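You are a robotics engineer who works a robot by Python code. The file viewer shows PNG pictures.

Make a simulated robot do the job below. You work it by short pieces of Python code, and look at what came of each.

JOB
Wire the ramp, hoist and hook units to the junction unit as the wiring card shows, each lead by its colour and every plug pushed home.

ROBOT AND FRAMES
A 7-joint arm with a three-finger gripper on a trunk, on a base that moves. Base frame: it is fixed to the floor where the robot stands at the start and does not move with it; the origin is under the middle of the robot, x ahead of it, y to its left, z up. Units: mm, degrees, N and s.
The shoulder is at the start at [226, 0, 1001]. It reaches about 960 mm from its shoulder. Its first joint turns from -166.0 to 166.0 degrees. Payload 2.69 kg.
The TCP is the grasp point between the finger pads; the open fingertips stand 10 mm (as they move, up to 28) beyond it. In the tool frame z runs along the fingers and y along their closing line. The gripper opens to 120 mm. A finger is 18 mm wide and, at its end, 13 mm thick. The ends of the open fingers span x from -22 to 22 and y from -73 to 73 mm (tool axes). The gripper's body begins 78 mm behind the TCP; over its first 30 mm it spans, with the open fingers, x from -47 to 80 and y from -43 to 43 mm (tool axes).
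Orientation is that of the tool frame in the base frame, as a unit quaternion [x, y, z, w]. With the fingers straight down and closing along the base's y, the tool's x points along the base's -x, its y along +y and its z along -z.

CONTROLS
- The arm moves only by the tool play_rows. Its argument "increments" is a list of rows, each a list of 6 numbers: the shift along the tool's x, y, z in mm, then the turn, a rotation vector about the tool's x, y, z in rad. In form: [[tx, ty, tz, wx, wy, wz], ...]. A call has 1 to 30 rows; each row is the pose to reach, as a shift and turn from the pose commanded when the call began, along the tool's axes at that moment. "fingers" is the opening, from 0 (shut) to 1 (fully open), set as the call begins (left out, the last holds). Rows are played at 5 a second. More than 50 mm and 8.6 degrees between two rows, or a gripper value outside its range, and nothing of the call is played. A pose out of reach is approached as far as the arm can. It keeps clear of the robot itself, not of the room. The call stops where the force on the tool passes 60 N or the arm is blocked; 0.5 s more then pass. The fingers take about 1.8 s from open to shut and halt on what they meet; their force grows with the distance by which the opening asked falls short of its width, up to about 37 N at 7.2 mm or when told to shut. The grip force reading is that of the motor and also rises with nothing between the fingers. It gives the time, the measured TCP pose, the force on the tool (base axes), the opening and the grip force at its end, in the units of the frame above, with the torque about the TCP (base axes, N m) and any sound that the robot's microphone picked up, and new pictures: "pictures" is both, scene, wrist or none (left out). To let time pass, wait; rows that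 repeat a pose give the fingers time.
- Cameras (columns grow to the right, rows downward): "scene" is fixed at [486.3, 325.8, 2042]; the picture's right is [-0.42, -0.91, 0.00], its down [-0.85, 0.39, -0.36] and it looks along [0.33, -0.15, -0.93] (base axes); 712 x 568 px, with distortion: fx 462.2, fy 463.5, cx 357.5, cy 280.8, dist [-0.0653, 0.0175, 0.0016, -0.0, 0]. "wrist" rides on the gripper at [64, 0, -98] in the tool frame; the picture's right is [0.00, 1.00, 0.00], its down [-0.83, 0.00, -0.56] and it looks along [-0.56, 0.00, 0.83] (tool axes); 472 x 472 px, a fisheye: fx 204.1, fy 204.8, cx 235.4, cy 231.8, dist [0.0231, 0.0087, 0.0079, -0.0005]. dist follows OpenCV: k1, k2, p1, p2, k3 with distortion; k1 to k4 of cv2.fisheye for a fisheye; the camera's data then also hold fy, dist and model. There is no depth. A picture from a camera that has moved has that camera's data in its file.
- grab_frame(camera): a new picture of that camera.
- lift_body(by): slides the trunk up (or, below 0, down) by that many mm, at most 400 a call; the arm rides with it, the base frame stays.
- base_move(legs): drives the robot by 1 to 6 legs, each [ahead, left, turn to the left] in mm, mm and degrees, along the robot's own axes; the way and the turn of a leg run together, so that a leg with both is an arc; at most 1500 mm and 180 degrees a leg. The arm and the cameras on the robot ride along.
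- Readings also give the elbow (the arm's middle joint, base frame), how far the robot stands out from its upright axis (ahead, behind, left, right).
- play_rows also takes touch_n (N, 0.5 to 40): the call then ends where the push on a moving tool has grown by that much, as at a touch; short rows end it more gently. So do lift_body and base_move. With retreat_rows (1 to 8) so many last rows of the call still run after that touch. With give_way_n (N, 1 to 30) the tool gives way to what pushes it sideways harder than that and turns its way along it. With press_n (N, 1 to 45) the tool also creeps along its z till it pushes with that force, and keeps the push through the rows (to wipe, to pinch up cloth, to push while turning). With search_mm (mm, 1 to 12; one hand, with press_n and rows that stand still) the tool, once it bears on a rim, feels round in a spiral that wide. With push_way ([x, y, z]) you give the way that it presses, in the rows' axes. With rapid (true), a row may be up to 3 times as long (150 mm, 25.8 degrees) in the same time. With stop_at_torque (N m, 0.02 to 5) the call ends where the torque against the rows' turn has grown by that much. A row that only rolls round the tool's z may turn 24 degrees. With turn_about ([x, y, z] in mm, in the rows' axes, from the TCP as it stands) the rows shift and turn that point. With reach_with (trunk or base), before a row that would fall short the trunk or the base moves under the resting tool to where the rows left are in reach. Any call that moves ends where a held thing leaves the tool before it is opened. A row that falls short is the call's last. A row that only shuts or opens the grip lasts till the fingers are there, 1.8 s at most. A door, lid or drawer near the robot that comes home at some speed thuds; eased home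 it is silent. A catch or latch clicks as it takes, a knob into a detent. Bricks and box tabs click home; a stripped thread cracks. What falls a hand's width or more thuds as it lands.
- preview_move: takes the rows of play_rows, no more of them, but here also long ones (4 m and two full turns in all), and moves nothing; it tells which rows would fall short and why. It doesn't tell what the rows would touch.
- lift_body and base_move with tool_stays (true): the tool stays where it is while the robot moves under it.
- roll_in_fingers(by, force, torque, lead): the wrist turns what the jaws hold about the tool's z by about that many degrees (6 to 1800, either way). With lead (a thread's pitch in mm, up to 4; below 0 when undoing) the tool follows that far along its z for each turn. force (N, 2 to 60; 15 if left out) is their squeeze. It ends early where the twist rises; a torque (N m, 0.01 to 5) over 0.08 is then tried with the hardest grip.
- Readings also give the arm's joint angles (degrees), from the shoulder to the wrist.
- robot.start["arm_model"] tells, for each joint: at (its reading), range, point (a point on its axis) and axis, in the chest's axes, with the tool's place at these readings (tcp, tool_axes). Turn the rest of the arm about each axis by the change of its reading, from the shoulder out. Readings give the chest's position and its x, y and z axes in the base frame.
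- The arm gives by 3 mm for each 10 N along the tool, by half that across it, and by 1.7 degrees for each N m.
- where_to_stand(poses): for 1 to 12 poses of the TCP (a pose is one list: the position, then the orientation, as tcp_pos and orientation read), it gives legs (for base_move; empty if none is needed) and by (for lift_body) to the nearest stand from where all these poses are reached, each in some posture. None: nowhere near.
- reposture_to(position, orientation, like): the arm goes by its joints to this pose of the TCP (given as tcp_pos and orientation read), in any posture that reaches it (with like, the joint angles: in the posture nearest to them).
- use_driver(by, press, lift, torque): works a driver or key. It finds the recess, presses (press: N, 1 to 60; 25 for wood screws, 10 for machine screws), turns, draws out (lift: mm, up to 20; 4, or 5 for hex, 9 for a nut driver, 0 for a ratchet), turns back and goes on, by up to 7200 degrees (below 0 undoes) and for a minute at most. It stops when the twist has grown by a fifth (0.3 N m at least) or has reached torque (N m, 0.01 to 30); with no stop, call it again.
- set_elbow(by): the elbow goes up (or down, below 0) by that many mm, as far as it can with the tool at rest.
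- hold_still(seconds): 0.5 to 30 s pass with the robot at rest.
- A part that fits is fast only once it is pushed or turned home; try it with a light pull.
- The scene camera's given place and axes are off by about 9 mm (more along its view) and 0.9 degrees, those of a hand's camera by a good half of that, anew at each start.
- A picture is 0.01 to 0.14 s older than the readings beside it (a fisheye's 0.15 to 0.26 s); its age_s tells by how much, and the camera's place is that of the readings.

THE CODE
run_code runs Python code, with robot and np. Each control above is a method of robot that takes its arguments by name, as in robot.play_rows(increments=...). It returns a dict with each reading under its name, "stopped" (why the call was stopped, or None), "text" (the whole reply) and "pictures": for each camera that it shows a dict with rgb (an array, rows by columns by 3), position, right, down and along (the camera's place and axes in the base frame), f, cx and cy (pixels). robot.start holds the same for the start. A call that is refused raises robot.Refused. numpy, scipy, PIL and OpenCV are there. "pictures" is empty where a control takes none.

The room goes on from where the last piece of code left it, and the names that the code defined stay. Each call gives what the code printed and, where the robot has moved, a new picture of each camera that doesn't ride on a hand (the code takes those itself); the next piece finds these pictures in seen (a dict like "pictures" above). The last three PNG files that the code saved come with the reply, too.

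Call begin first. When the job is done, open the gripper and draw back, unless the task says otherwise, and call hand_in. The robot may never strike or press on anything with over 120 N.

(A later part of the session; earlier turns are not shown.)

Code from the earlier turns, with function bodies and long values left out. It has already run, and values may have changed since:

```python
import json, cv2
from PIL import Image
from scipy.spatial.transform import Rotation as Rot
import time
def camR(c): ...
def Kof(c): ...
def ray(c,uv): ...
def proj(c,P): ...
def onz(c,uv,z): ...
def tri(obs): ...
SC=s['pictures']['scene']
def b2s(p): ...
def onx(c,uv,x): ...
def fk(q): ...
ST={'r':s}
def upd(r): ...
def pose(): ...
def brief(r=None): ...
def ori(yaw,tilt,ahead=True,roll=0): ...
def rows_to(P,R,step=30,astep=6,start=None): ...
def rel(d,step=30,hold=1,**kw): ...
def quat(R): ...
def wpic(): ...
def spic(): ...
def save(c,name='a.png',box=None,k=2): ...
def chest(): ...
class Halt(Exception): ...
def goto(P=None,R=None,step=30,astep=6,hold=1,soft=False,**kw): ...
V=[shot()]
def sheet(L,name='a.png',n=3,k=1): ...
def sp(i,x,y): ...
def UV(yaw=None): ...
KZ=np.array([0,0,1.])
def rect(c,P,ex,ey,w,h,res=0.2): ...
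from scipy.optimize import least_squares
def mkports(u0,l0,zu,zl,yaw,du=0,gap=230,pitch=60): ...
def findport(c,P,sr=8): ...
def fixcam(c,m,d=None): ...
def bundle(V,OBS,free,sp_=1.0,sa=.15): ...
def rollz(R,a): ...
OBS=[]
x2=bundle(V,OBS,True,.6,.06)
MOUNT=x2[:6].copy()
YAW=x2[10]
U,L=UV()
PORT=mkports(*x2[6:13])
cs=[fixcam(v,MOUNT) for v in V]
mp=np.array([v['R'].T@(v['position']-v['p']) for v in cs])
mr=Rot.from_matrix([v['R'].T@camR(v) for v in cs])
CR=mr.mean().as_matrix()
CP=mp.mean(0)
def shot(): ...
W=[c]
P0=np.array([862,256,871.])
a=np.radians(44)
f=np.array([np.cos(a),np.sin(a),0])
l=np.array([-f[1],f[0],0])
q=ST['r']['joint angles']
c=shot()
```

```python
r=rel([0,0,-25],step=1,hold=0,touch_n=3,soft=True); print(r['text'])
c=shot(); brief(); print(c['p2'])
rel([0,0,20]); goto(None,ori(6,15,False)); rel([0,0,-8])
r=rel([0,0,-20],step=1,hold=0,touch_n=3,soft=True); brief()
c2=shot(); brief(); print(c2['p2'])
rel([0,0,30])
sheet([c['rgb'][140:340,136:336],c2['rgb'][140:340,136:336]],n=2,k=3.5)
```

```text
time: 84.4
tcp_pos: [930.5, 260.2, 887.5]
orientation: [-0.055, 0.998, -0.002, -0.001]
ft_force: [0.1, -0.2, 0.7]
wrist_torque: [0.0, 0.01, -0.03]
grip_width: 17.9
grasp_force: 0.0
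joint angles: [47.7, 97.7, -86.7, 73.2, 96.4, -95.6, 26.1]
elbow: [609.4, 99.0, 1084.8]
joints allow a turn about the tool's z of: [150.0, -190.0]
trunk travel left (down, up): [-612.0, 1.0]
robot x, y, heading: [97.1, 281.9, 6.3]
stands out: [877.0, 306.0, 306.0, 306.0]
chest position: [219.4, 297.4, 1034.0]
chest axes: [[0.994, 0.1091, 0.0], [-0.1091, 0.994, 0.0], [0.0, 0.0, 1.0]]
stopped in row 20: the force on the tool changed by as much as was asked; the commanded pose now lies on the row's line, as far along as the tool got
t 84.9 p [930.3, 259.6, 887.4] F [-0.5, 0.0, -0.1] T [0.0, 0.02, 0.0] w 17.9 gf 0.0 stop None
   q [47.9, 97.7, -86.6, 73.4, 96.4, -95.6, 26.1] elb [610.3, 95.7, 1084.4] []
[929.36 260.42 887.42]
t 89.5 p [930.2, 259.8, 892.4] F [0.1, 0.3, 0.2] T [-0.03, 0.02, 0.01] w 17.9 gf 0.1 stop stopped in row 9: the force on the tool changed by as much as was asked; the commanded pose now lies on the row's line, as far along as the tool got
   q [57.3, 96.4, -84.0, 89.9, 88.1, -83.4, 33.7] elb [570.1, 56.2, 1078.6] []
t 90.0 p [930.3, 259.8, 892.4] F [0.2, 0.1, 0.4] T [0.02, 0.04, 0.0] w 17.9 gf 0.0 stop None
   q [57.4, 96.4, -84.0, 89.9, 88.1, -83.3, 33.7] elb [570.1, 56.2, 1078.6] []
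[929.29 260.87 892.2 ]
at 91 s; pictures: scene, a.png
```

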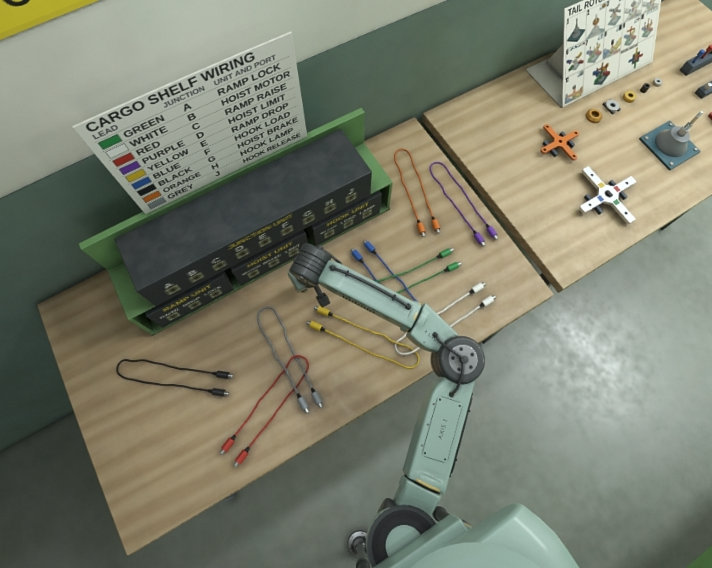

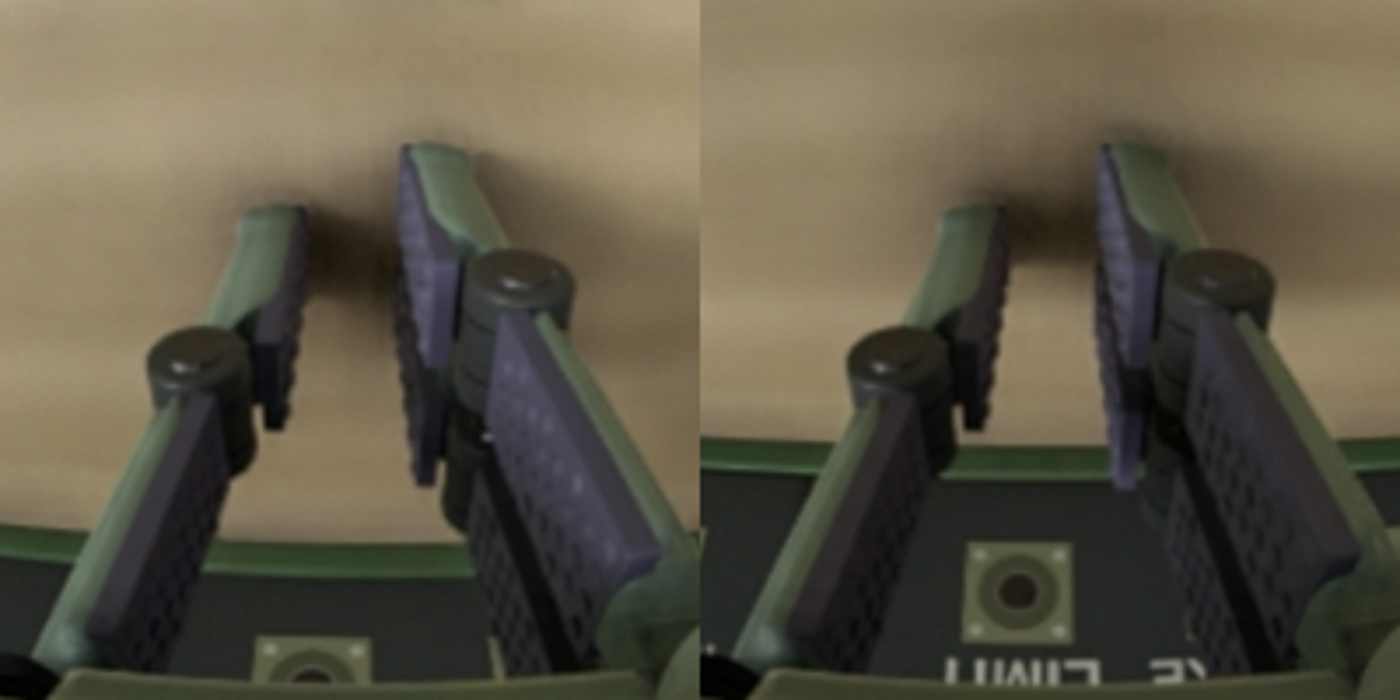

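```python
from scipy.optimize import minimize
from scipy.ndimage import map_coordinates
ZP=870.
def dirv(yaw,pitch=0):
    y=np.radians(yaw); p=np.radians(pitch); return np.array([np.cos(y)*np.cos(p),np.sin(y)*np.cos(p),np.sin(p)])
def outline(c,C,a,parts=('body','pin','boot')):
    # returns 3D points on silhouette and 3D outward offsets
    C=np.array(C,float); v=c['position']-C; va=v@a; e1=v-va*a; D=np.linalg.norm(e1); e1/=D; e2=np.cross(a,e1)
    P=[];N=[]
    def sides(s0,s1,r0,r1,n):
        for t in np.linspace(0,1,n):
            s_=s0+(s1-s0)*t; r=r0+(r1-r0)*t; ca=r/D; sa=np.sqrt(1-ca*ca)
            for sg in(1,-1):
                nn=ca*e1+sg*sa*e2; P.append(C+s_*a+r*nn); N.append(nn)
    def cap(s_,r,sg,angs):
        seen=(va-s_)*sg>0
        for an in np.radians(angs):
            nn=(-1 if seen else 1)*np.cos(an)*e1+np.sin(an)*e2
            P.append(C+s_*a+r*nn); N.append(sg*a)
    if 'body' in parts:
        sides(-13.5,13.5,9,9,10)
        cap(15.5,8.9,1,[-70,-58,-46,46,58,70]); cap(-15.5,8.6,-1,[-70,-58,-46,46,58,70])
        for s_,sg in((15.5,1),(-15.5,-1)):
            if (va-s_)*sg<=0: cap(s_,8.8,sg,[-30,-15,0,15,30])
    if 'pin' in parts:
        hid=max(0,(15.5-va)/D*7.5)
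        if 17+hid<25: sides(17+hid,25,5,5,3)
        cap(26.3,4.5,1,[-50,-20,20,50])
    if 'boot' in parts:
        hid=max(0,(15.5+va)/D*7.5)
        if -17-hid>-25: sides(-17-hid,-25,5-hid*.17,3.4,3)
    return np.array(P),np.array(N)
def labof(c):
    if 'lab' not in c:
        c['lab']=cv2.cvtColor(cv2.GaussianBlur(c['rgb'].astype(np.float32)/255,(0,0),.5),cv2.COLOR_RGB2Lab)*np.array([.7,1.3,1.3],np.float32)
    return c['lab']
def samp(im,uv):
    uv=uv.astype(np.float32); return cv2.remap(im,uv[None,:,0].copy(),uv[None,:,1].copy(),cv2.INTER_LINEAR)[0]
def escore(c,P,N,d=1.0):
    uv=proj(c,np.vstack([P,P+N*.5])); n=uv[len(P):]-uv[:len(P)]; uv=uv[:len(P)]; n/=np.linalg.norm(n,axis=1)[:,None]+1e-9
    im=labof(c); return np.mean(np.linalg.norm(samp(im,uv+n*d)-samp(im,uv-n*d),axis=1)**.7)
def fitplug(cs,C,yaw,rad=8,arad=12,z=ZP):
    cs=cs if isinstance(cs,list) else [cs]
    best=[]
    C=np.array([C[0],C[1],z])
    for dy in np.arange(-arad,arad+1,4):
        ol=[outline(c,C,dirv(yaw+dy)) for c in cs]
        for dx in np.arange(-rad,rad+.1,1.5):
            for dl in np.arange(-rad,rad+.1,1.5):
                o=np.array([dx,dl,0]); best.append((sum(escore(c,P+o,N,1.6) for c,(P,N) in zip(cs,ol)),C[0]+dx,C[1]+dl,yaw+dy))
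    best.sort(reverse=True); out=[]
    for b in best[:3]:
        f=lambda x:-sum(escore(c,*outline(c,[x[0],x[1],z],dirv(x[2]))) for c in cs)
        x0=np.array(b[1:]); r=minimize(f,x0,method='Nelder-Mead',options=dict(initial_simplex=np.vstack([x0,x0+np.diag([.8,.8,2])]),xatol=.03,fatol=1e-3))
        out.append((r.fun,*r.x))
    o=min(out); return np.array([o[1],o[2],z]),o[3],-o[0]/len(cs)
def overlay(c,C,a,half=45,k=7,extra=None):
    uv=proj(c,C); x0=int(round(uv[0]))-half; y0=int(round(uv[1]))-half
    pad=np.pad(c['rgb'],((200,200),(200,200),(0,0)))
    im=cv2.resize(pad[y0+200:y0+200+2*half,x0+200:x0+200+2*half],None,fx=k,fy=k,interpolation=cv2.INTER_CUBIC)
    P,_=outline(c,C,a)
    for u_ in proj(c,P): cv2.circle(im,(int((u_[0]-x0+.5)*k),int((u_[1]-y0+.5)*k)),2,(255,0,255),-1)
    if extra is not None:
        for u_ in np.atleast_2d(proj(c,extra)): cv2.circle(im,(int((u_[0]-x0+.5)*k),int((u_[1]-y0+.5)*k)),2,(0,255,255),-1)
    return im
t0=time.time(); ims=[]
for v in W+[c,c2]:
    C,y,sc=fitplug(v,[855,252],44); print(C,round(y,1),round(sc,1)); ims.append(overlay(v,C,dirv(y),40,6))
print(time.time()-t0); sheet(ims)
```

```text
[852.16 250.04 870.  ] 42.1 8.7
[851.58 249.74 870.  ] 42.4 8.9
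[852.42 249.25 870.  ] 41.9 9.4
[852.8  250.08 870.  ] 42.2 9.1
[852.38 251.38 870.  ] 42.2 8.8
[851.84 251.73 870.  ] 42.1 8.7
1.5723927021026611
at 91 s; pictures: a.png
```

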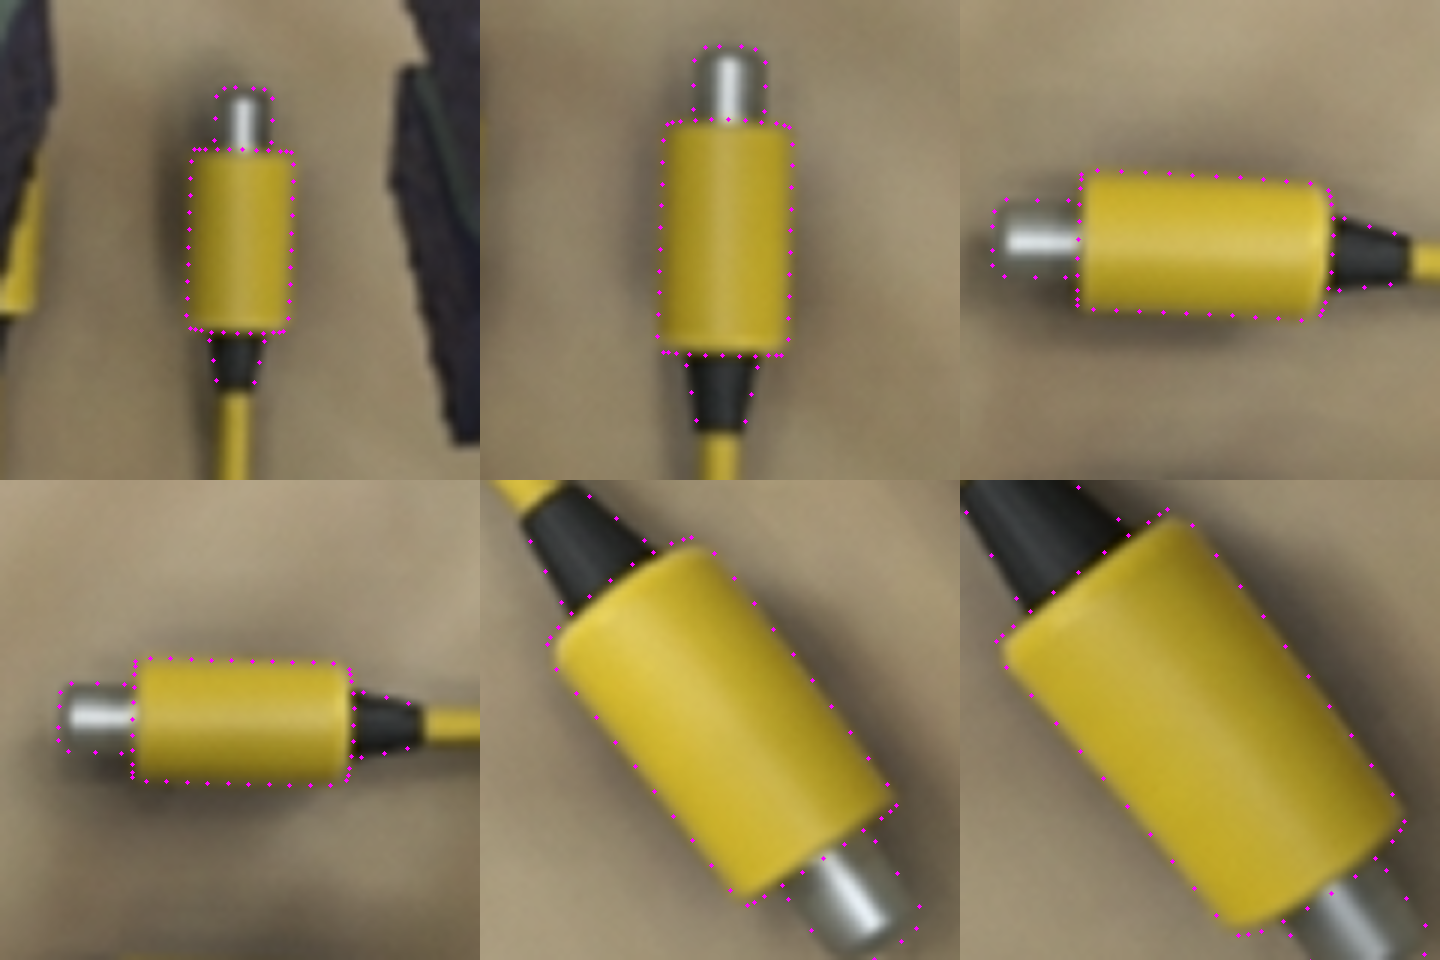

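```python
TILT=15; S0=16.; ZG=893.8
def wrap(a): return (a+180)%360-180
def toolyaw(R): return np.degrees(np.arctan2(-R[0,1],R[1,1]))
def move_c(c,P,R,step=30,astep=6,hold=2,soft=False,**kw):
    # move using the camera-derived pose of shot c as the start
    rows=rows_to(P,R,step,astep,start=(c['p2'],c['R2'])); rows+= [rows[-1]]*hold
    r=upd(robot.play_rows(increments=rows,**kw))
    if 'out of reach' in r['text'] or (r['stopped'] and not soft): brief(); raise Halt(str(r['stopped']))
    return r
def gpose(C,yaw,up=0,s0=None,tilt=None):
    s0=S0 if s0 is None else s0; tilt=TILT if tilt is None else tilt
    P=np.array([C[0],C[1],0.])-dirv(yaw)*s0
    P[2]=861+1.5+22*np.sin(np.radians(abs(tilt)))+26.6*np.cos(np.radians(tilt))+up
    return P,ori(yaw,tilt,False)
def travel(P,yaw,tilt=None,via=None,**kw):
    # level travel with yaw interpolated explicitly (yaw given unwrapped relative to present)
    tilt=TILT if tilt is None else tilt
    p0,R0=pose(); y0=toolyaw(R0); dy=wrap(yaw-y0) if via is None else via
    n=int(max(1,np.ceil(abs(dy)/100)))
    for i in range(1,n+1):
        goto(p0+(np.array(P)-p0)*i/n,ori(y0+dy*i/n,tilt,False),hold=1 if i==n else 0,**kw)
def fingers(w,n=3):
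    return upd(robot.play_rows(increments=[[0]*6]*n,fingers=w/120))
G={}
def hover(C,yaw,up=60,rad=14,arad=16,zt=1000,via=None,w=30,s0=None,tilt=None):
    P,R=gpose(C,yaw,up,s0,tilt); p0,_=pose()
    if p0[2]<zt-5: goto([p0[0],p0[1],zt])
    travel([P[0],P[1],max(zt,P[2])],yaw,tilt=tilt,via=via,fingers=w/120); goto(P,R)
    c=shot(); C,y,sc=fitplug(c,C,yaw,rad,arad); G.update(C=C,yaw=y,c=c,s0=s0,tilt=tilt)
    print('plug',C,round(y,1),round(sc,1)); brief()
    Image.fromarray(np.hstack([cv2.resize(c['rgb'],(708,708),interpolation=cv2.INTER_CUBIC),overlay(c,C,dirv(y),59,6)])).save('a.png')
hover([806,553],-120)
```

```text
t 97.4 p [817.9, 557.8, 998.5] F [-0.4, 0.0, -0.2] T [0.01, -0.01, -0.02] w 29.9 gf 0.0 stop None
   q [9.5, 123.3, -109.6, 67.4, 126.4, -102.2, 172.8] elb [629.3, 326.7, 1221.6] ['out of reach, approached as far as the arm can: row 11 (row 11: joint 2, 7 at its end (1 is at the shoulder); short by 11.0 mm and 4.0 degrees)']
Traceback (most recent call last):
  File "code19", line 33, in <module>
    hover([806,553],-120)
    ~~~~~^^^^^^^^^^^^^^^^
  File "code19", line 29, in hover
    travel([P[0],P[1],max(zt,P[2])],yaw,tilt=tilt,via=via,fingers=w/120); goto(P,R)
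    ~~~~~~^^^^^^^^^^^^^^^^^^^^^^^^^^^^^^^^^^^^^^^^^^^^^^^^^^^^^^^^^^^^^^
  File "code19", line 22, in travel
    goto(p0+(np.array(P)-p0)*i/n,ori(y0+dy*i/n,tilt,False),hold=1 if i==n else 0,**kw)
    ~~~~^^^^^^^^^^^^^^^^^^^^^^^^^^^^^^^^^^^^^^^^^^^^^^^^^^^^^^^^^^^^^^^^^^^^^^^^^^^^^^
  File "code7", line 11, in goto
    brief(); raise Halt(str(r['stopped']))
             ^^^^^^^^^^^^^^^^^^^^^^^^^^^^^
Halt: None
at 97 s; pictures: scene
```

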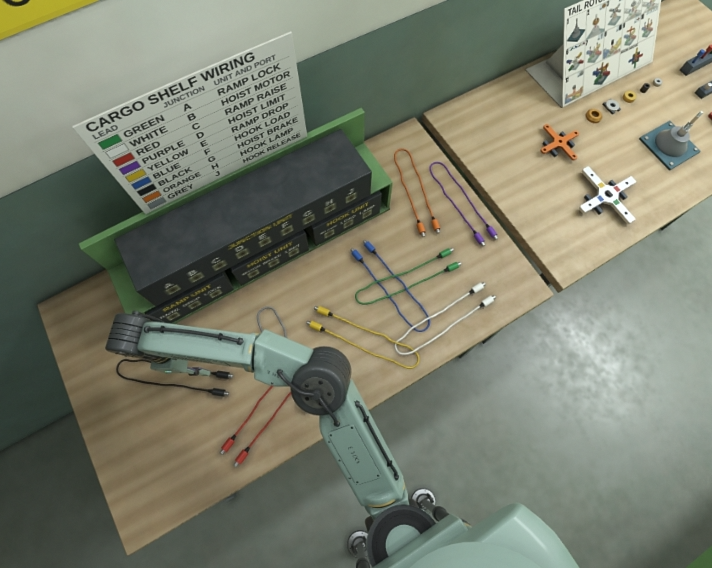

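```python
def ik(P,R,base,q0,ez=1140):
    bx,by,h=base; cR=Rot.from_euler('z',h,degrees=True).as_matrix(); cp=np.array([bx,by,1034.])+cR@np.array([123,2.5,0])
    Pl=cR.T@(np.array(P)-cp); Rl=cR.T@R
    def f(q):
        p,Rr,pts,_=fk(q); return np.r_[p-Pl,Rot.from_matrix(Rl.T@Rr).as_rotvec()*300,(pts[3][2]+1034-ez)*.02]
    r=least_squares(f,q0); return r.x, np.linalg.norm(r.fun[:6])
def base(): return np.array(ST['r']['robot x, y, heading'])
def base_to(x,y,h=5.8):
    b=base(); a=np.radians(b[2]); d=np.array([x-b[0],y-b[1]])
    r=upd(robot.base_move(legs=[[float(d@[np.cos(a),np.sin(a)]),float(d@[-np.sin(a),np.cos(a)]),float(h-b[2])]]))
    print('base',base(),r['stopped']); return r
q0=np.array([50,100,-85,80,98,-90,60.])
for b in [(97,282,6),(80,450,6),(130,480,6)]:
    print(b,ik(*gpose([806,553],-120),b,q0+[0,0,0,0,0,0,100]),ik(PORT['BRAKE']-U*32+KZ*24,ori(YAW,15,False),b,q0))
goto([740,450,1030],ori(-90,15,False))
base_to(110,480)
hover([806,553],-120)
```

```text
(97, 282, 6) (array([  11.97,  108.16, -100.87,   73.95,  111.93, -100.01,  185.41]), np.float64(5.578892641210293e-13)) (array([ 43.2 , 107.48, -93.78,  73.22, 100.25, -78.55,  30.57]), np.float64(2.0385078261086363e-10))
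(80, 450, 6) (array([  35.36,  107.66,  -95.69,   87.62,  107.08, -100.29,  176.59]), np.float64(3.0125069031366485e-13)) (array([ 51.26, 107.99, -99.02,  60.38, 107.86, -76.48,   8.38]), np.float64(1.2771983849390071e-12))
(130, 480, 6) (array([  44.4 ,  107.25,  -91.49,  100.78,  107.12, -100.42,  181.51]), np.float64(1.8997484397335335e-13)) (array([ 62.35, 107.47, -93.71,  73.42, 104.9 , -76.81,  11.26]), np.float64(5.457836682963149e-13))
base [110.4 484.4   5.6] None
plug [804.73 548.37 870.  ] -123.3 6.1
t 104.7 p [813.1, 564.8, 954.6] F [0.6, 0.1, 1.0] T [0.02, 0.0, 0.0] w 29.9 gf 0.0 stop None
   q [41.9, 121.1, -97.9, 93.5, 119.3, -96.2, 172.7] elb [603.3, 349.1, 1215.4] []
at 105 s; pictures: scene, a.png
```

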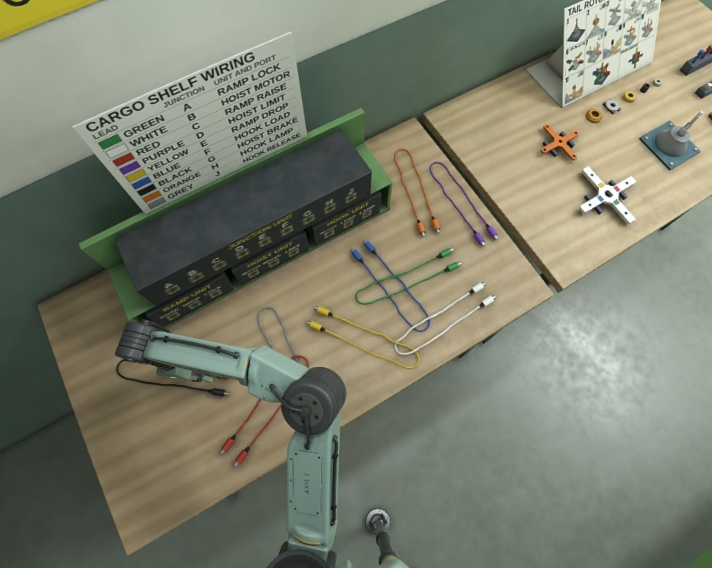

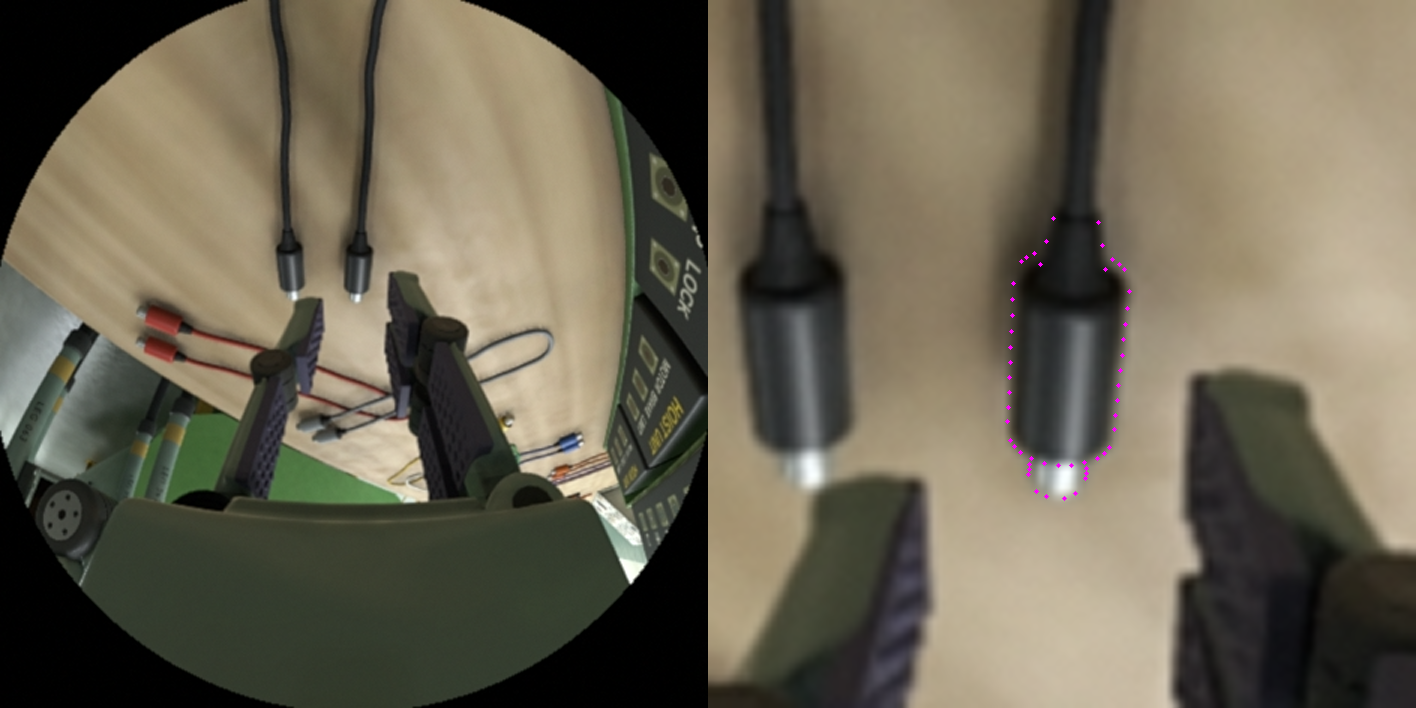

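```python
print(onz(SC,[(700,562)],0))
rel([0,0,50])
r=upd(robot.base_move(legs=[[-50,110,0]],tool_stays=True)); brief(); print(base())
def refine(up=20,rad=4,arad=6):
    P,R=gpose(G['C'],G['yaw'],up,G['s0'],G['tilt']); goto(P,R,hold=2)
    c=shot(); C,y,sc=fitplug(c,G['C'],G['yaw'],rad,arad); G.update(C=C,yaw=y,c=c)
    print('plug',C,round(y,1),round(sc,1)); brief()
    Image.fromarray(np.hstack([cv2.resize(c['rgb'],(708,708),interpolation=cv2.INTER_CUBIC),overlay(c,C,dirv(y),59,6)])).save('a.png')
refine()
```

```text
[-456.92 -741.19    0.  ]
t 108.8 p [814.9, 564.3, 1003.1] F [0.7, 0.1, 0.6] T [0.01, 0.0, -0.02] w 29.9 gf 0.1 stop None
   q [46.0, 118.7, -95.6, 77.4, 113.3, -104.8, 155.1] elb [537.6, 428.8, 1208.5] []
[ 47.3 585.4   5.8]
plug [807.76 549.82 870.  ] -123.4 5.2
t 110.6 p [812.3, 562.5, 913.1] F [0.0, -0.2, 0.3] T [0.0, -0.02, 0.01] w 29.9 gf 0.1 stop None
   q [47.0, 112.5, -100.0, 83.3, 109.3, -97.7, 161.7] elb [546.9, 415.3, 1167.2] []
at 111 s; pictures: scene, a.png
```

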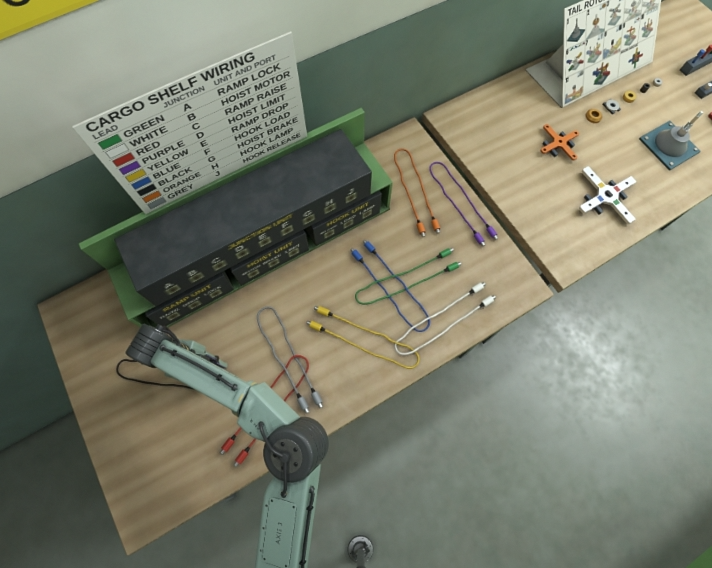

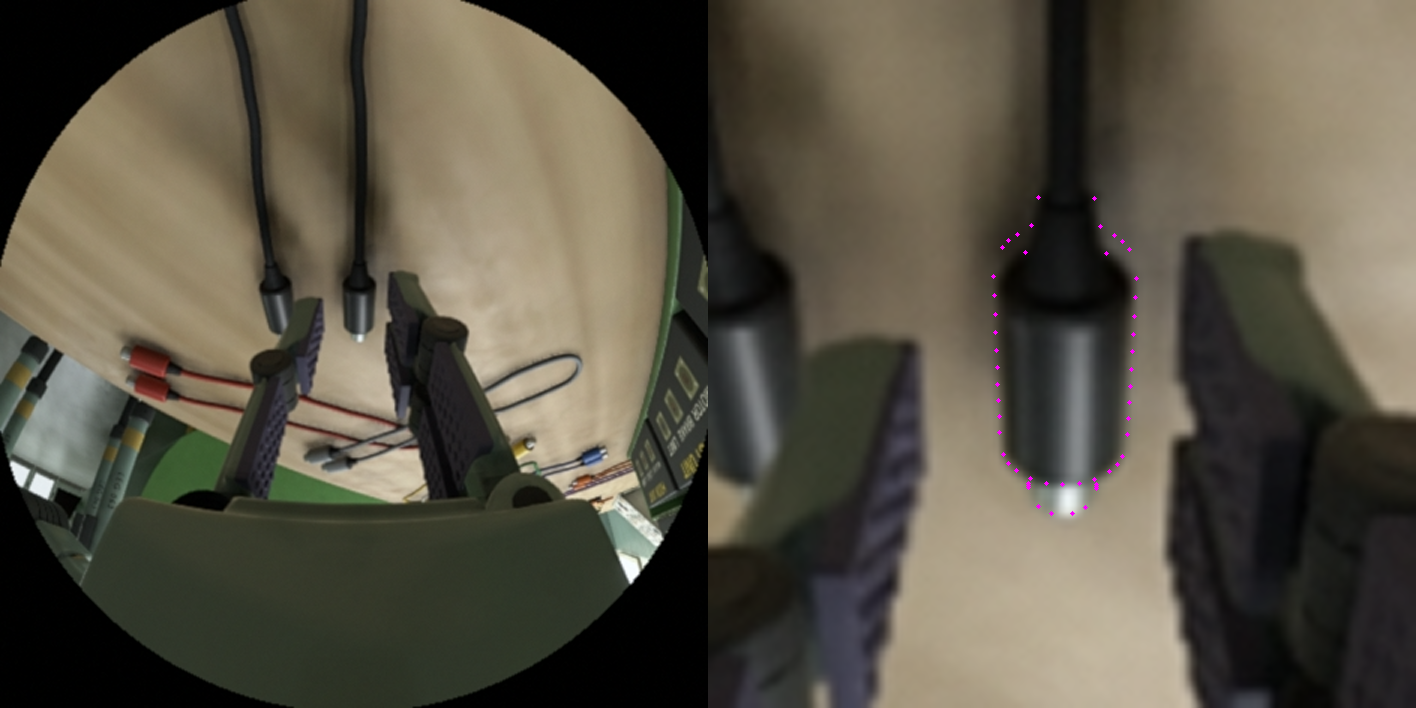

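```python
VC=[fixcam(v,MOUNT) for v in V]
def bestview(C,vs):
    b=None
    for v in vs:
        uv=proj(v,C); d=np.linalg.norm(v['position']-C)
        if np.hypot(uv[0]-235,uv[1]-232)<215 and uv[1]<325:
            el=(v['position'][2]-C[2])/d
            sc=el**2/d
            if b is None or sc>b[0]: b=(sc,v)
    return b[1]
ims=[]
for nm,C,y in [('black',[806,549],-123),('yellow',[852,250],42),('blue',[960,103],9),('grey',[657,390],182),('green',[865,-122],-90),('orange',[962,-97],168)]:
    C=np.array(C+[870.]); v=bestview(C,VC+W); ims.append(rect(v,C,dirv(y),-dirv(y+90),90,60,.18)); print(nm,v['position']-C)
sheet(ims,'a.png',n=3)
```

```text
black [ -22.61 -255.45  262.73]
yellow [-15.78 -11.2  145.97]
blue [-58.87 -20.12 231.88]
grey [ 200.26 -134.1   215.26]
green [ 36.13 204.88 231.88]
orange [-60.87 179.88 231.88]
at 111 s; pictures: a.png
```

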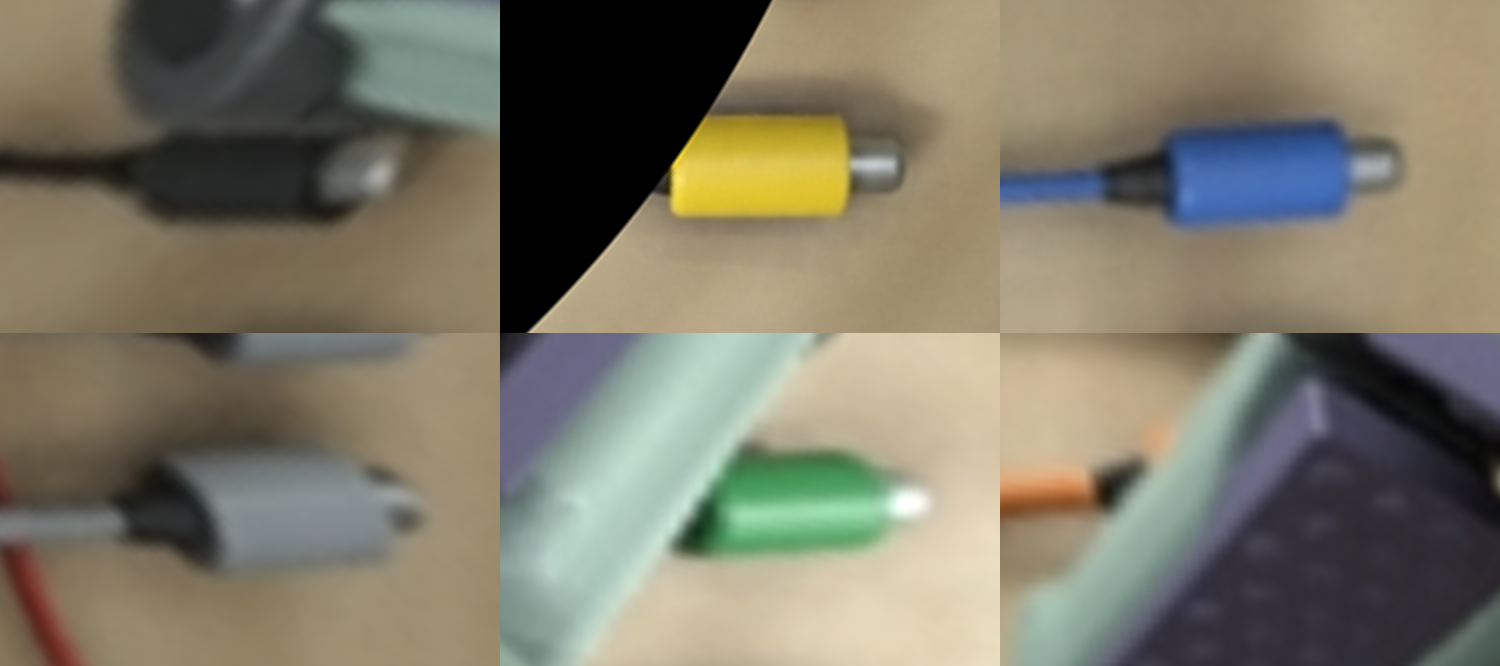

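```python
def outline(c,C,a,parts=('body','pin','boot')):
    C=np.array(C,float); v=c['position']-C; va=v@a; e1=v-va*a; D=np.linalg.norm(e1); e1/=D; e2=np.cross(a,e1)
    P=[];N=[]
    def sides(s0,s1,r0,r1,n):
        for t in np.linspace(0,1,n):
            s_=s0+(s1-s0)*t; r=r0+(r1-r0)*t; ca=r/D; sa=np.sqrt(1-ca*ca)
            for sg in(1,-1):
                nn=ca*e1+sg*sa*e2; P.append(C+s_*a+r*nn); N.append(nn)
    def cap(s_,r,sg,angs):
        seen=(va-s_)*sg>0
        for an in np.radians(angs):
            nn=(-1 if seen else 1)*np.cos(an)*e1+np.sin(an)*e2
            P.append(C+s_*a+r*nn); N.append(sg*a)
    if 'body' in parts:
        sides(-12.5,13.5,8.9,8.9,10)
        cap(15.4,8.8,1,[-70,-58,-46,46,58,70]); cap(-15.2,7.6,-1,[-65,-50,50,65])
        if va<15.5: cap(15.4,8.8,1,[-30,-15,0,15,30])
        if va>-15.5: cap(-15.2,7.8,-1,[-30,-15,0,15,30])
    if 'pin' in parts:
        hid=max(0,(15.5-va)/D*7.5)
        if 17+hid<25: sides(17+hid,25,5,5,3)
        cap(26.0,4.4,1,[-50,-20,20,50])
    if 'boot' in parts:
        hid=max(0,(15.5+va)/D*7.5); lo=max(hid,max(0,(-15.5-va)/D*6))
        if -17-lo>-25: sides(-17-lo,-25,4.8-lo*.17,3.2,3)
    return np.array(P),np.array(N)
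def grasp(wid=8):
    c=G['c']; P,R=gpose(G['C'],G['yaw'],0,G['s0'],G['tilt'])
    zc=(c['p2'][2]+c['p'][2])/2
    P1=P.copy(); P1[2]+=c['p2'][2]-zc
    move_c(c,[P1[0],P1[1],c['p2'][2]],R,hold=1)
    Rn=pose()[1]; d=R.T@np.array([0,0,P[2]-zc]); n=int(np.ceil(abs(P[2]-zc)/3))
    r=upd(robot.play_rows(increments=[list(map(float,np.r_[d*i/n,0,0,0])) for i in list(range(1,n+1))+[n]],touch_n=4)); brief()
    c1=shot(); G['c1']=c1
    if r['stopped']:
        save(c1,'a.png'); raise Halt('touched')
    r=fingers(wid,4); brief()
    c2=shot(); G['c2']=c2
    zt=np.mean([c1['p'][2],c1['p2'][2],c2['p'][2],c2['p2'][2]]); Rg=c2['R2']
    a=Rg[:,1]; a=np.cross(a,KZ); a/=np.linalg.norm(a)
    s0=S0 if G['s0'] is None else G['s0']
    G['Ct']=Rg.T@(a*s0+KZ*(ZP-zt)); G['at']=Rg.T@a; G['Ct'][1]=0; G['at'][1]=0
    print('z at grasp',round(zt,1),'Ct',G['Ct'],'at',G['at'])
def toolcam(c):
    o=dict(c); o.update(position=CP.copy(),right=CR[:,0],down=CR[:,1],along=CR[:,2]); return o
def inhand(c,free_pitch=False):
    t=toolcam(c); Ct,at=G['Ct'],G['at']; ey=np.array([0,1.,0])
    def mk(x):
        a=Rot.from_rotvec(np.cross(at,ey)*np.radians(x[2])).apply(at)
        return Ct+at*x[0]+ey*x[1],a
    f=lambda x:-escore(t,*outline(t,*mk(x)))
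    b=min((f([ds,dy,0]),ds,dy) for ds in np.arange(-6,6.1,1) for dy in (-1,0,1))
    x0=np.array([b[1],b[2],0.]); r=minimize(f,x0,method='Nelder-Mead',options=dict(initial_simplex=np.vstack([x0,x0+np.diag([.6,.6,2])]),xatol=.03,fatol=1e-3))
    C,a=mk(r.x); print('in hand ds,dy,dyaw',r.x,'score',round(-r.fun,1))
    return C,a,overlay(t,C,a,40,6)
C,y,sc=fitplug(G['c'],G['C'],G['yaw'],4,6); print(C,y,sc); G.update(C=C,yaw=y)
grasp()
rel([0,0,30],step=10); c3=shot(); brief()
o=[inhand(v)[2] for v in (G['c1'],G['c2'],c3)]; sheet(o)
```

```text
[807.22 549.14 870.  ] -123.31315584889026 5.769789695739746
t 113.2 p [814.2, 562.4, 895.2] F [-1.2, -0.5, -0.3] T [0.0, -0.04, 0.03] w 29.9 gf 0.0 stop None
   q [46.8, 111.0, -100.8, 84.0, 107.6, -96.3, 162.6] elb [550.9, 415.1, 1158.6] []
t 115.3 p [814.3, 562.5, 895.3] F [-0.2, 0.1, -0.4] T [-0.02, -0.05, -0.01] w 16.7 gf 27.3 stop None
   q [46.6, 111.1, -100.9, 83.9, 107.6, -96.5, 162.7] elb [551.9, 412.9, 1159.7] []
z at grasp 895.3 Ct [-8.83  0.   28.61] at [-0.97  0.    0.26]
t 117.4 p [816.4, 564.5, 925.3] F [0.2, 0.3, 0.1] T [0.01, -0.01, -0.03] w 16.7 gf 27.5 stop None
   q [46.4, 113.6, -99.6, 82.3, 109.7, -98.7, 161.4] elb [547.2, 416.7, 1174.5] []
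in hand ds,dy,dyaw [ 1.34  0.84 -0.59] score 5.6
in hand ds,dy,dyaw [ 1.17  0.14 -2.91] score 4.0
in hand ds,dy,dyaw [ 1.43  0.04 -1.5 ] score 5.7
at 117 s; pictures: scene, a.png
```

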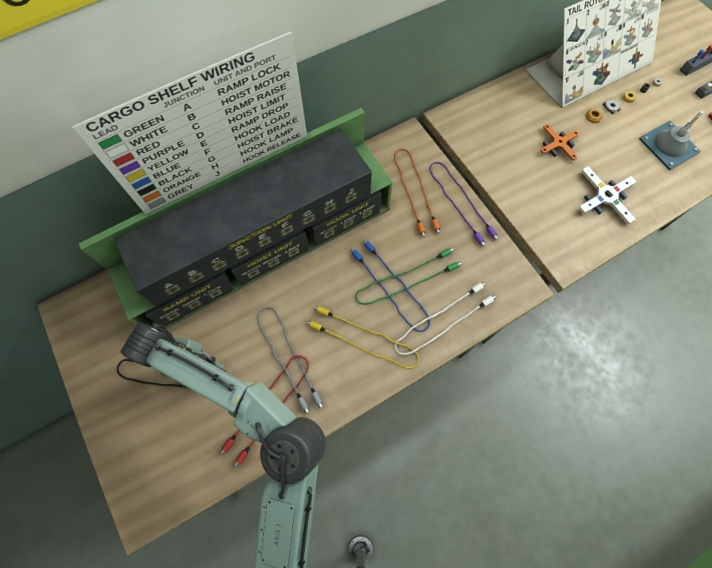

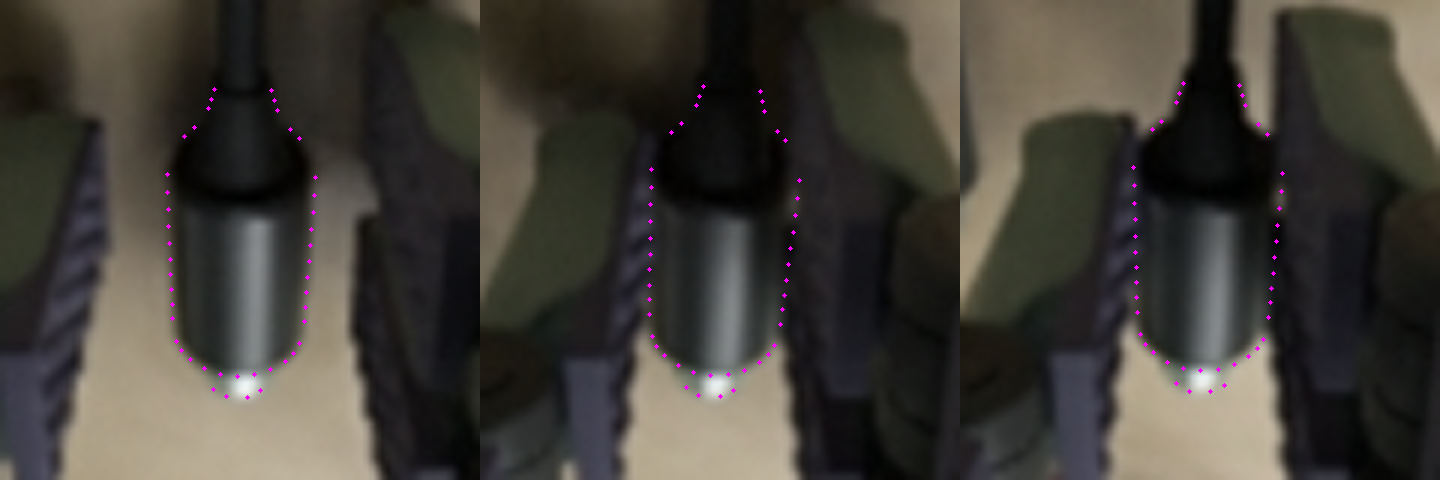

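```python
p,_=pose(); goto([p[0],p[1],895.5],step=5,touch_n=4,soft=True); fingers(30); rel([0,0,22])
TILT=12; S0=15.5
def grasp(wid=6):
    c=G['c']; P,R=gpose(G['C'],G['yaw'],0,G['s0'],G['tilt'])
    zc=(c['p2'][2]+c['p'][2])/2
    rows=rows_to([P[0],P[1],c['p2'][2]],R,start=(c['p2'],c['R2'])); last=np.array(rows[-1])
    dn=c['R2'].T@np.array([0,0,-1.]); D=zc-P[2]
    dist=list(np.arange(4,D-2,4))+list(np.arange(D-2,D+4.6,.75))
    rows+=[list(map(float,last+np.r_[dn*d,0,0,0])) for d in dist]
    r=upd(robot.play_rows(increments=rows,touch_n=2.5)); brief()
    c1=shot(); G['c1']=c1
    z1=(c1['p'][2]+c1['p2'][2])/2
    if z1>P[2]+1.0 or 'out of reach' in r['text']:
        save(c1,'a.png'); raise Halt('touched high %.1f vs %.1f'%(z1,P[2]))
    r=fingers(wid,4); brief()
    c2=shot(); G['c2']=c2
    zt=np.mean([c1['p'][2],c1['p2'][2],c2['p'][2],c2['p2'][2]]); Rg=c2['R2']
    a=Rg[:,1]; a=np.cross(a,KZ); a/=np.linalg.norm(a)
    s0=S0 if G['s0'] is None else G['s0']
    zu=(zt+P[2]-1.5)/2
    G['Ct']=Rg.T@(a*s0+KZ*(ZP-zu)); G['at']=Rg.T@a; G['Ct'][1]=0; G['at'][1]=0
    print('z at grasp',round(zt,1),'expected',round(P[2]-1.5,1),'Ct',G['Ct'],'at',G['at'])
refine(); grasp()
rel([0,0,30],step=10); c3=shot(); brief()
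o=[inhand(v)[2] for v in (G['c1'],G['c2'],c3)]; sheet(o)
```

```text
plug [805.8  548.95 870.  ] -126.1 5.6
t 122.1 p [816.4, 561.4, 912.4] F [-0.8, 0.5, 0.4] T [-0.01, 0.0, -0.01] w 30.6 gf 0.0 stop None
   q [48.4, 112.3, -99.0, 83.9, 109.5, -95.8, 161.3] elb [540.2, 405.2, 1165.0] []
t 125.0 p [815.1, 560.9, 893.0] F [-0.5, -1.1, 0.0] T [-0.04, 0.0, -0.01] w 30.6 gf 0.1 stop stopped in row 12: the force on the tool changed by as much as was asked; the commanded pose now lies on the row's line, as far along as the tool got
   q [48.7, 110.4, -99.7, 84.5, 108.5, -94.1, 164.6] elb [541.9, 401.7, 1154.7] []
t 127.1 p [815.0, 560.9, 892.9] F [0.2, -0.2, -0.3] T [0.05, 0.0, 0.0] w 18.2 gf 37.1 stop None
   q [48.9, 110.5, -99.7, 84.9, 108.2, -93.8, 165.0] elb [542.4, 400.5, 1156.1] []
z at grasp 892.8 expected 891.6 Ct [-10.79   0.    24.82] at [-0.98  0.    0.2 ]
t 129.5 p [816.5, 561.1, 922.8] F [0.0, 0.3, -0.7] T [-0.04, 0.0, 0.01] w 18.2 gf 36.3 stop None
   q [49.0, 112.3, -97.4, 83.6, 109.7, -96.6, 164.1] elb [535.9, 404.5, 1167.4] []
in hand ds,dy,dyaw [ 0.52 -0.13  0.41] score 5.1
in hand ds,dy,dyaw [ 0.47  0.31 -1.05] score 4.4
in hand ds,dy,dyaw [0.89 0.12 0.85] score 6.3
at 130 s; pictures: scene, a.png
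```

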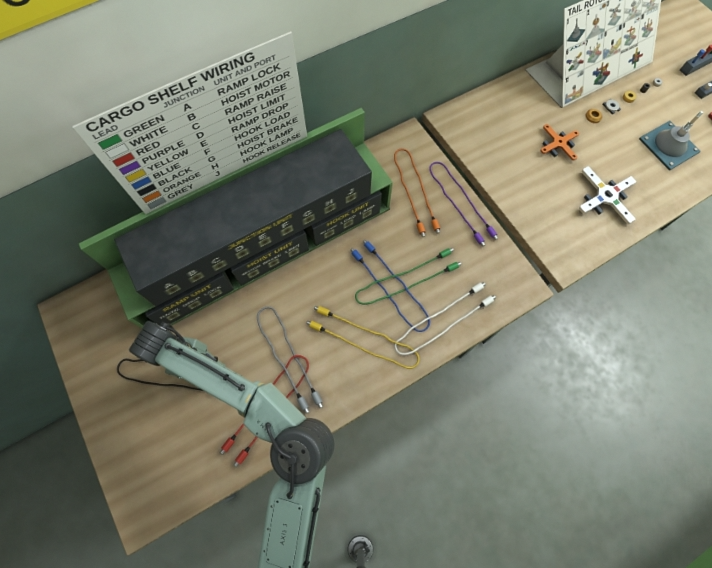

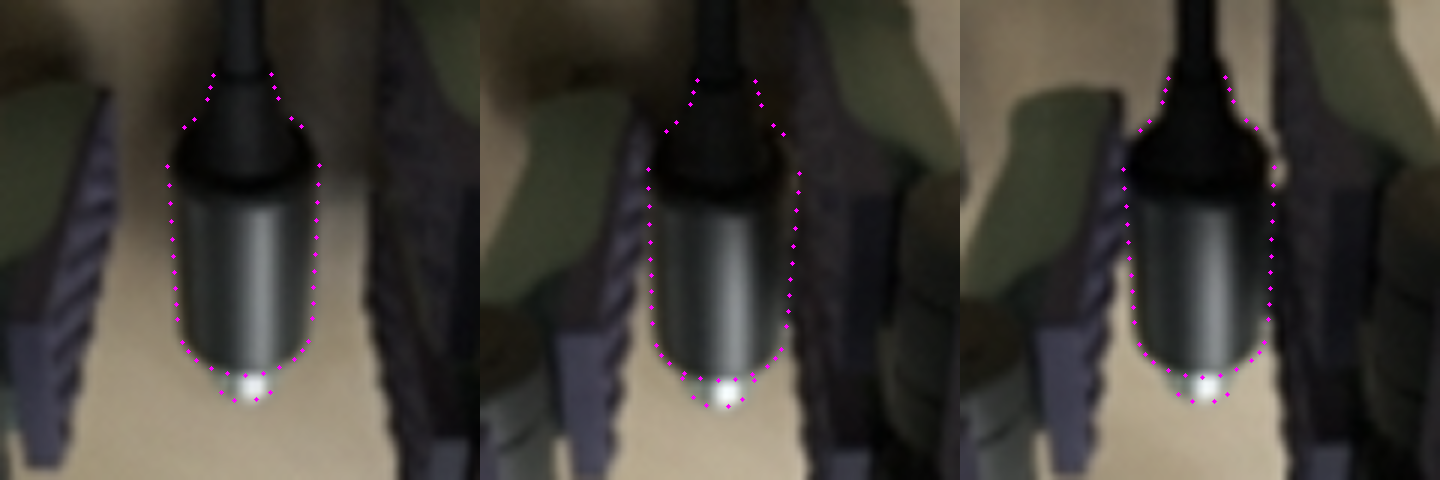

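```python
C_,a_,_=inhand(c3); G['Ct']=G['Ct']+G['at']*0.7
USED=set(); OFF=np.zeros(4)
def portpos(k,o=None,ref=None):
    o=OFF if o is None else o
    P=PORT[k]; ref=PORT[G.get('port','E')]
    return ref+Rot.from_euler('z',o[3],degrees=True).apply(P-ref)+U*o[0]+L*o[1]+KZ*o[2]
def locate(c,sr=9,th=.8):
    global OFF
    for it in range(2):
        ob=[]
        for k in PORT:
            if k in USED: continue
            P=portpos(k)
            if np.linalg.norm(P-c['position'])>330: continue
            f=findport(c,P,sr if it==0 else 3)
            if f and f[1]>th: ob.append((k,f[0],f[1]))
        if not ob: print('no ports seen'); return None
        def f(o): return np.r_[np.concatenate([(proj(c,portpos(k,o))-uv)/(.15 if sc>.9 else .4) for k,uv,sc in ob]),o/np.array([5,5,.7,.25])]
        r=least_squares(f,OFF,loss='soft_l1'); OFF=r.x
    print('ports',[(k,round(sc,2)) for k,_,sc in ob],'OFF',OFF,'res',np.abs(r.fun[:-4]).max().round(1))
    return OFF
def ipose(k,gap):
    # tool pose with the pin's tip gap mm before the socket's face
    yaw=YAW+OFF[3]; u=dirv(yaw); tl=np.degrees(np.arctan2(G['at'][2],-G['at'][0]))
    R=ori(yaw,tl,False); tip=G['Ct']+G['at']*26.3
    return portpos(k)-u*gap-R@tip,R
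def tiperr(c,k):
    tip=c['p2']+c['R2']@(G['Ct']+G['at']*26.3); d=tip-portpos(k); u,l=UV(YAW+OFF[3]); a=c['R2']@G['at']
    return np.array([d@u,d@l,d[2],np.degrees(np.arctan2(a@l,a@u)),np.degrees(np.arcsin(a[2]))])
def showins(c,k,name='a.png'):
    C=c['p2']+c['R2']@G['Ct']; a=c['R2']@G['at']; P=portpos(k)
    ex=[P]+[P+L*i*15+KZ*j*15 for i in(-1,1) for j in(-1,1)]
    Image.fromarray(np.hstack([cv2.resize(c['rgb'],(708,708),interpolation=cv2.INTER_CUBIC),overlay(c,C+a*0,a,59,6,extra=np.array(ex))])).save(name)
def approach(k,gap=30,zt=None):
    G['port']=k; P,R=ipose(k,70); p0,_=pose()
    travel([P[0],P[1],max(p0[2],P[2])],YAW); goto(P,R)
    c=shot(); locate(c); move_c(c,*ipose(k,gap)); c=shot(); locate(c,4); G['c']=c
    print('tip err',tiperr(c,k)); brief(); showins(c,k)
goto([800,540,1010]); travel([820,480,1010],YAW); brief()
r=upd(robot.base_move(legs=[[60,-240,0]],tool_stays=True)); brief(); print(base())
approach('BRAKE')
```

```text
in hand ds,dy,dyaw [0.89 0.12 0.85] score 6.3
t 136.4 p [819.3, 480.1, 1009.9] F [-0.8, -0.8, 0.1] T [-0.01, -0.01, -0.03] w 18.2 gf 37.0 stop None
   q [68.1, 105.2, -74.3, 90.8, 100.4, -94.1, 26.0] elb [460.6, 322.1, 1138.1] []
t 142.0 p [819.1, 475.0, 1009.4] F [0.2, 0.1, 0.2] T [-0.03, -0.05, -0.03] w 18.2 gf 37.1 stop None
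   q [52.4, 112.5, -73.8, 109.4, 106.0, -91.0, 60.8] elb [603.1, 151.0, 1181.1] []
[126.2 348.9   5.4]
ports [('DROP', 0.98), ('LOCK', 0.98), ('BRAKE', 0.97), ('RELEASE', 0.98), ('LOAD', 0.97)] OFF [ 1.14  0.07 -0.18  0.01] res 1.2
ports [('DROP', 0.97), ('LOCK', 0.98), ('BRAKE', 0.96), ('RELEASE', 0.97), ('LOAD', 0.97)] OFF [ 0.33 -0.24 -0.55 -0.13] res 0.3
tip err [-31.4   -0.03   0.2    0.02   0.12]
t 147.0 p [944.6, 311.4, 932.4] F [-0.5, 0.8, 0.5] T [0.01, -0.01, -0.03] w 18.2 gf 37.1 stop None
   q [57.8, 99.4, -81.0, 89.4, 93.1, -89.2, 32.4] elb [597.1, 111.7, 1101.6] []
at 147 s; pictures: scene, a.png
```

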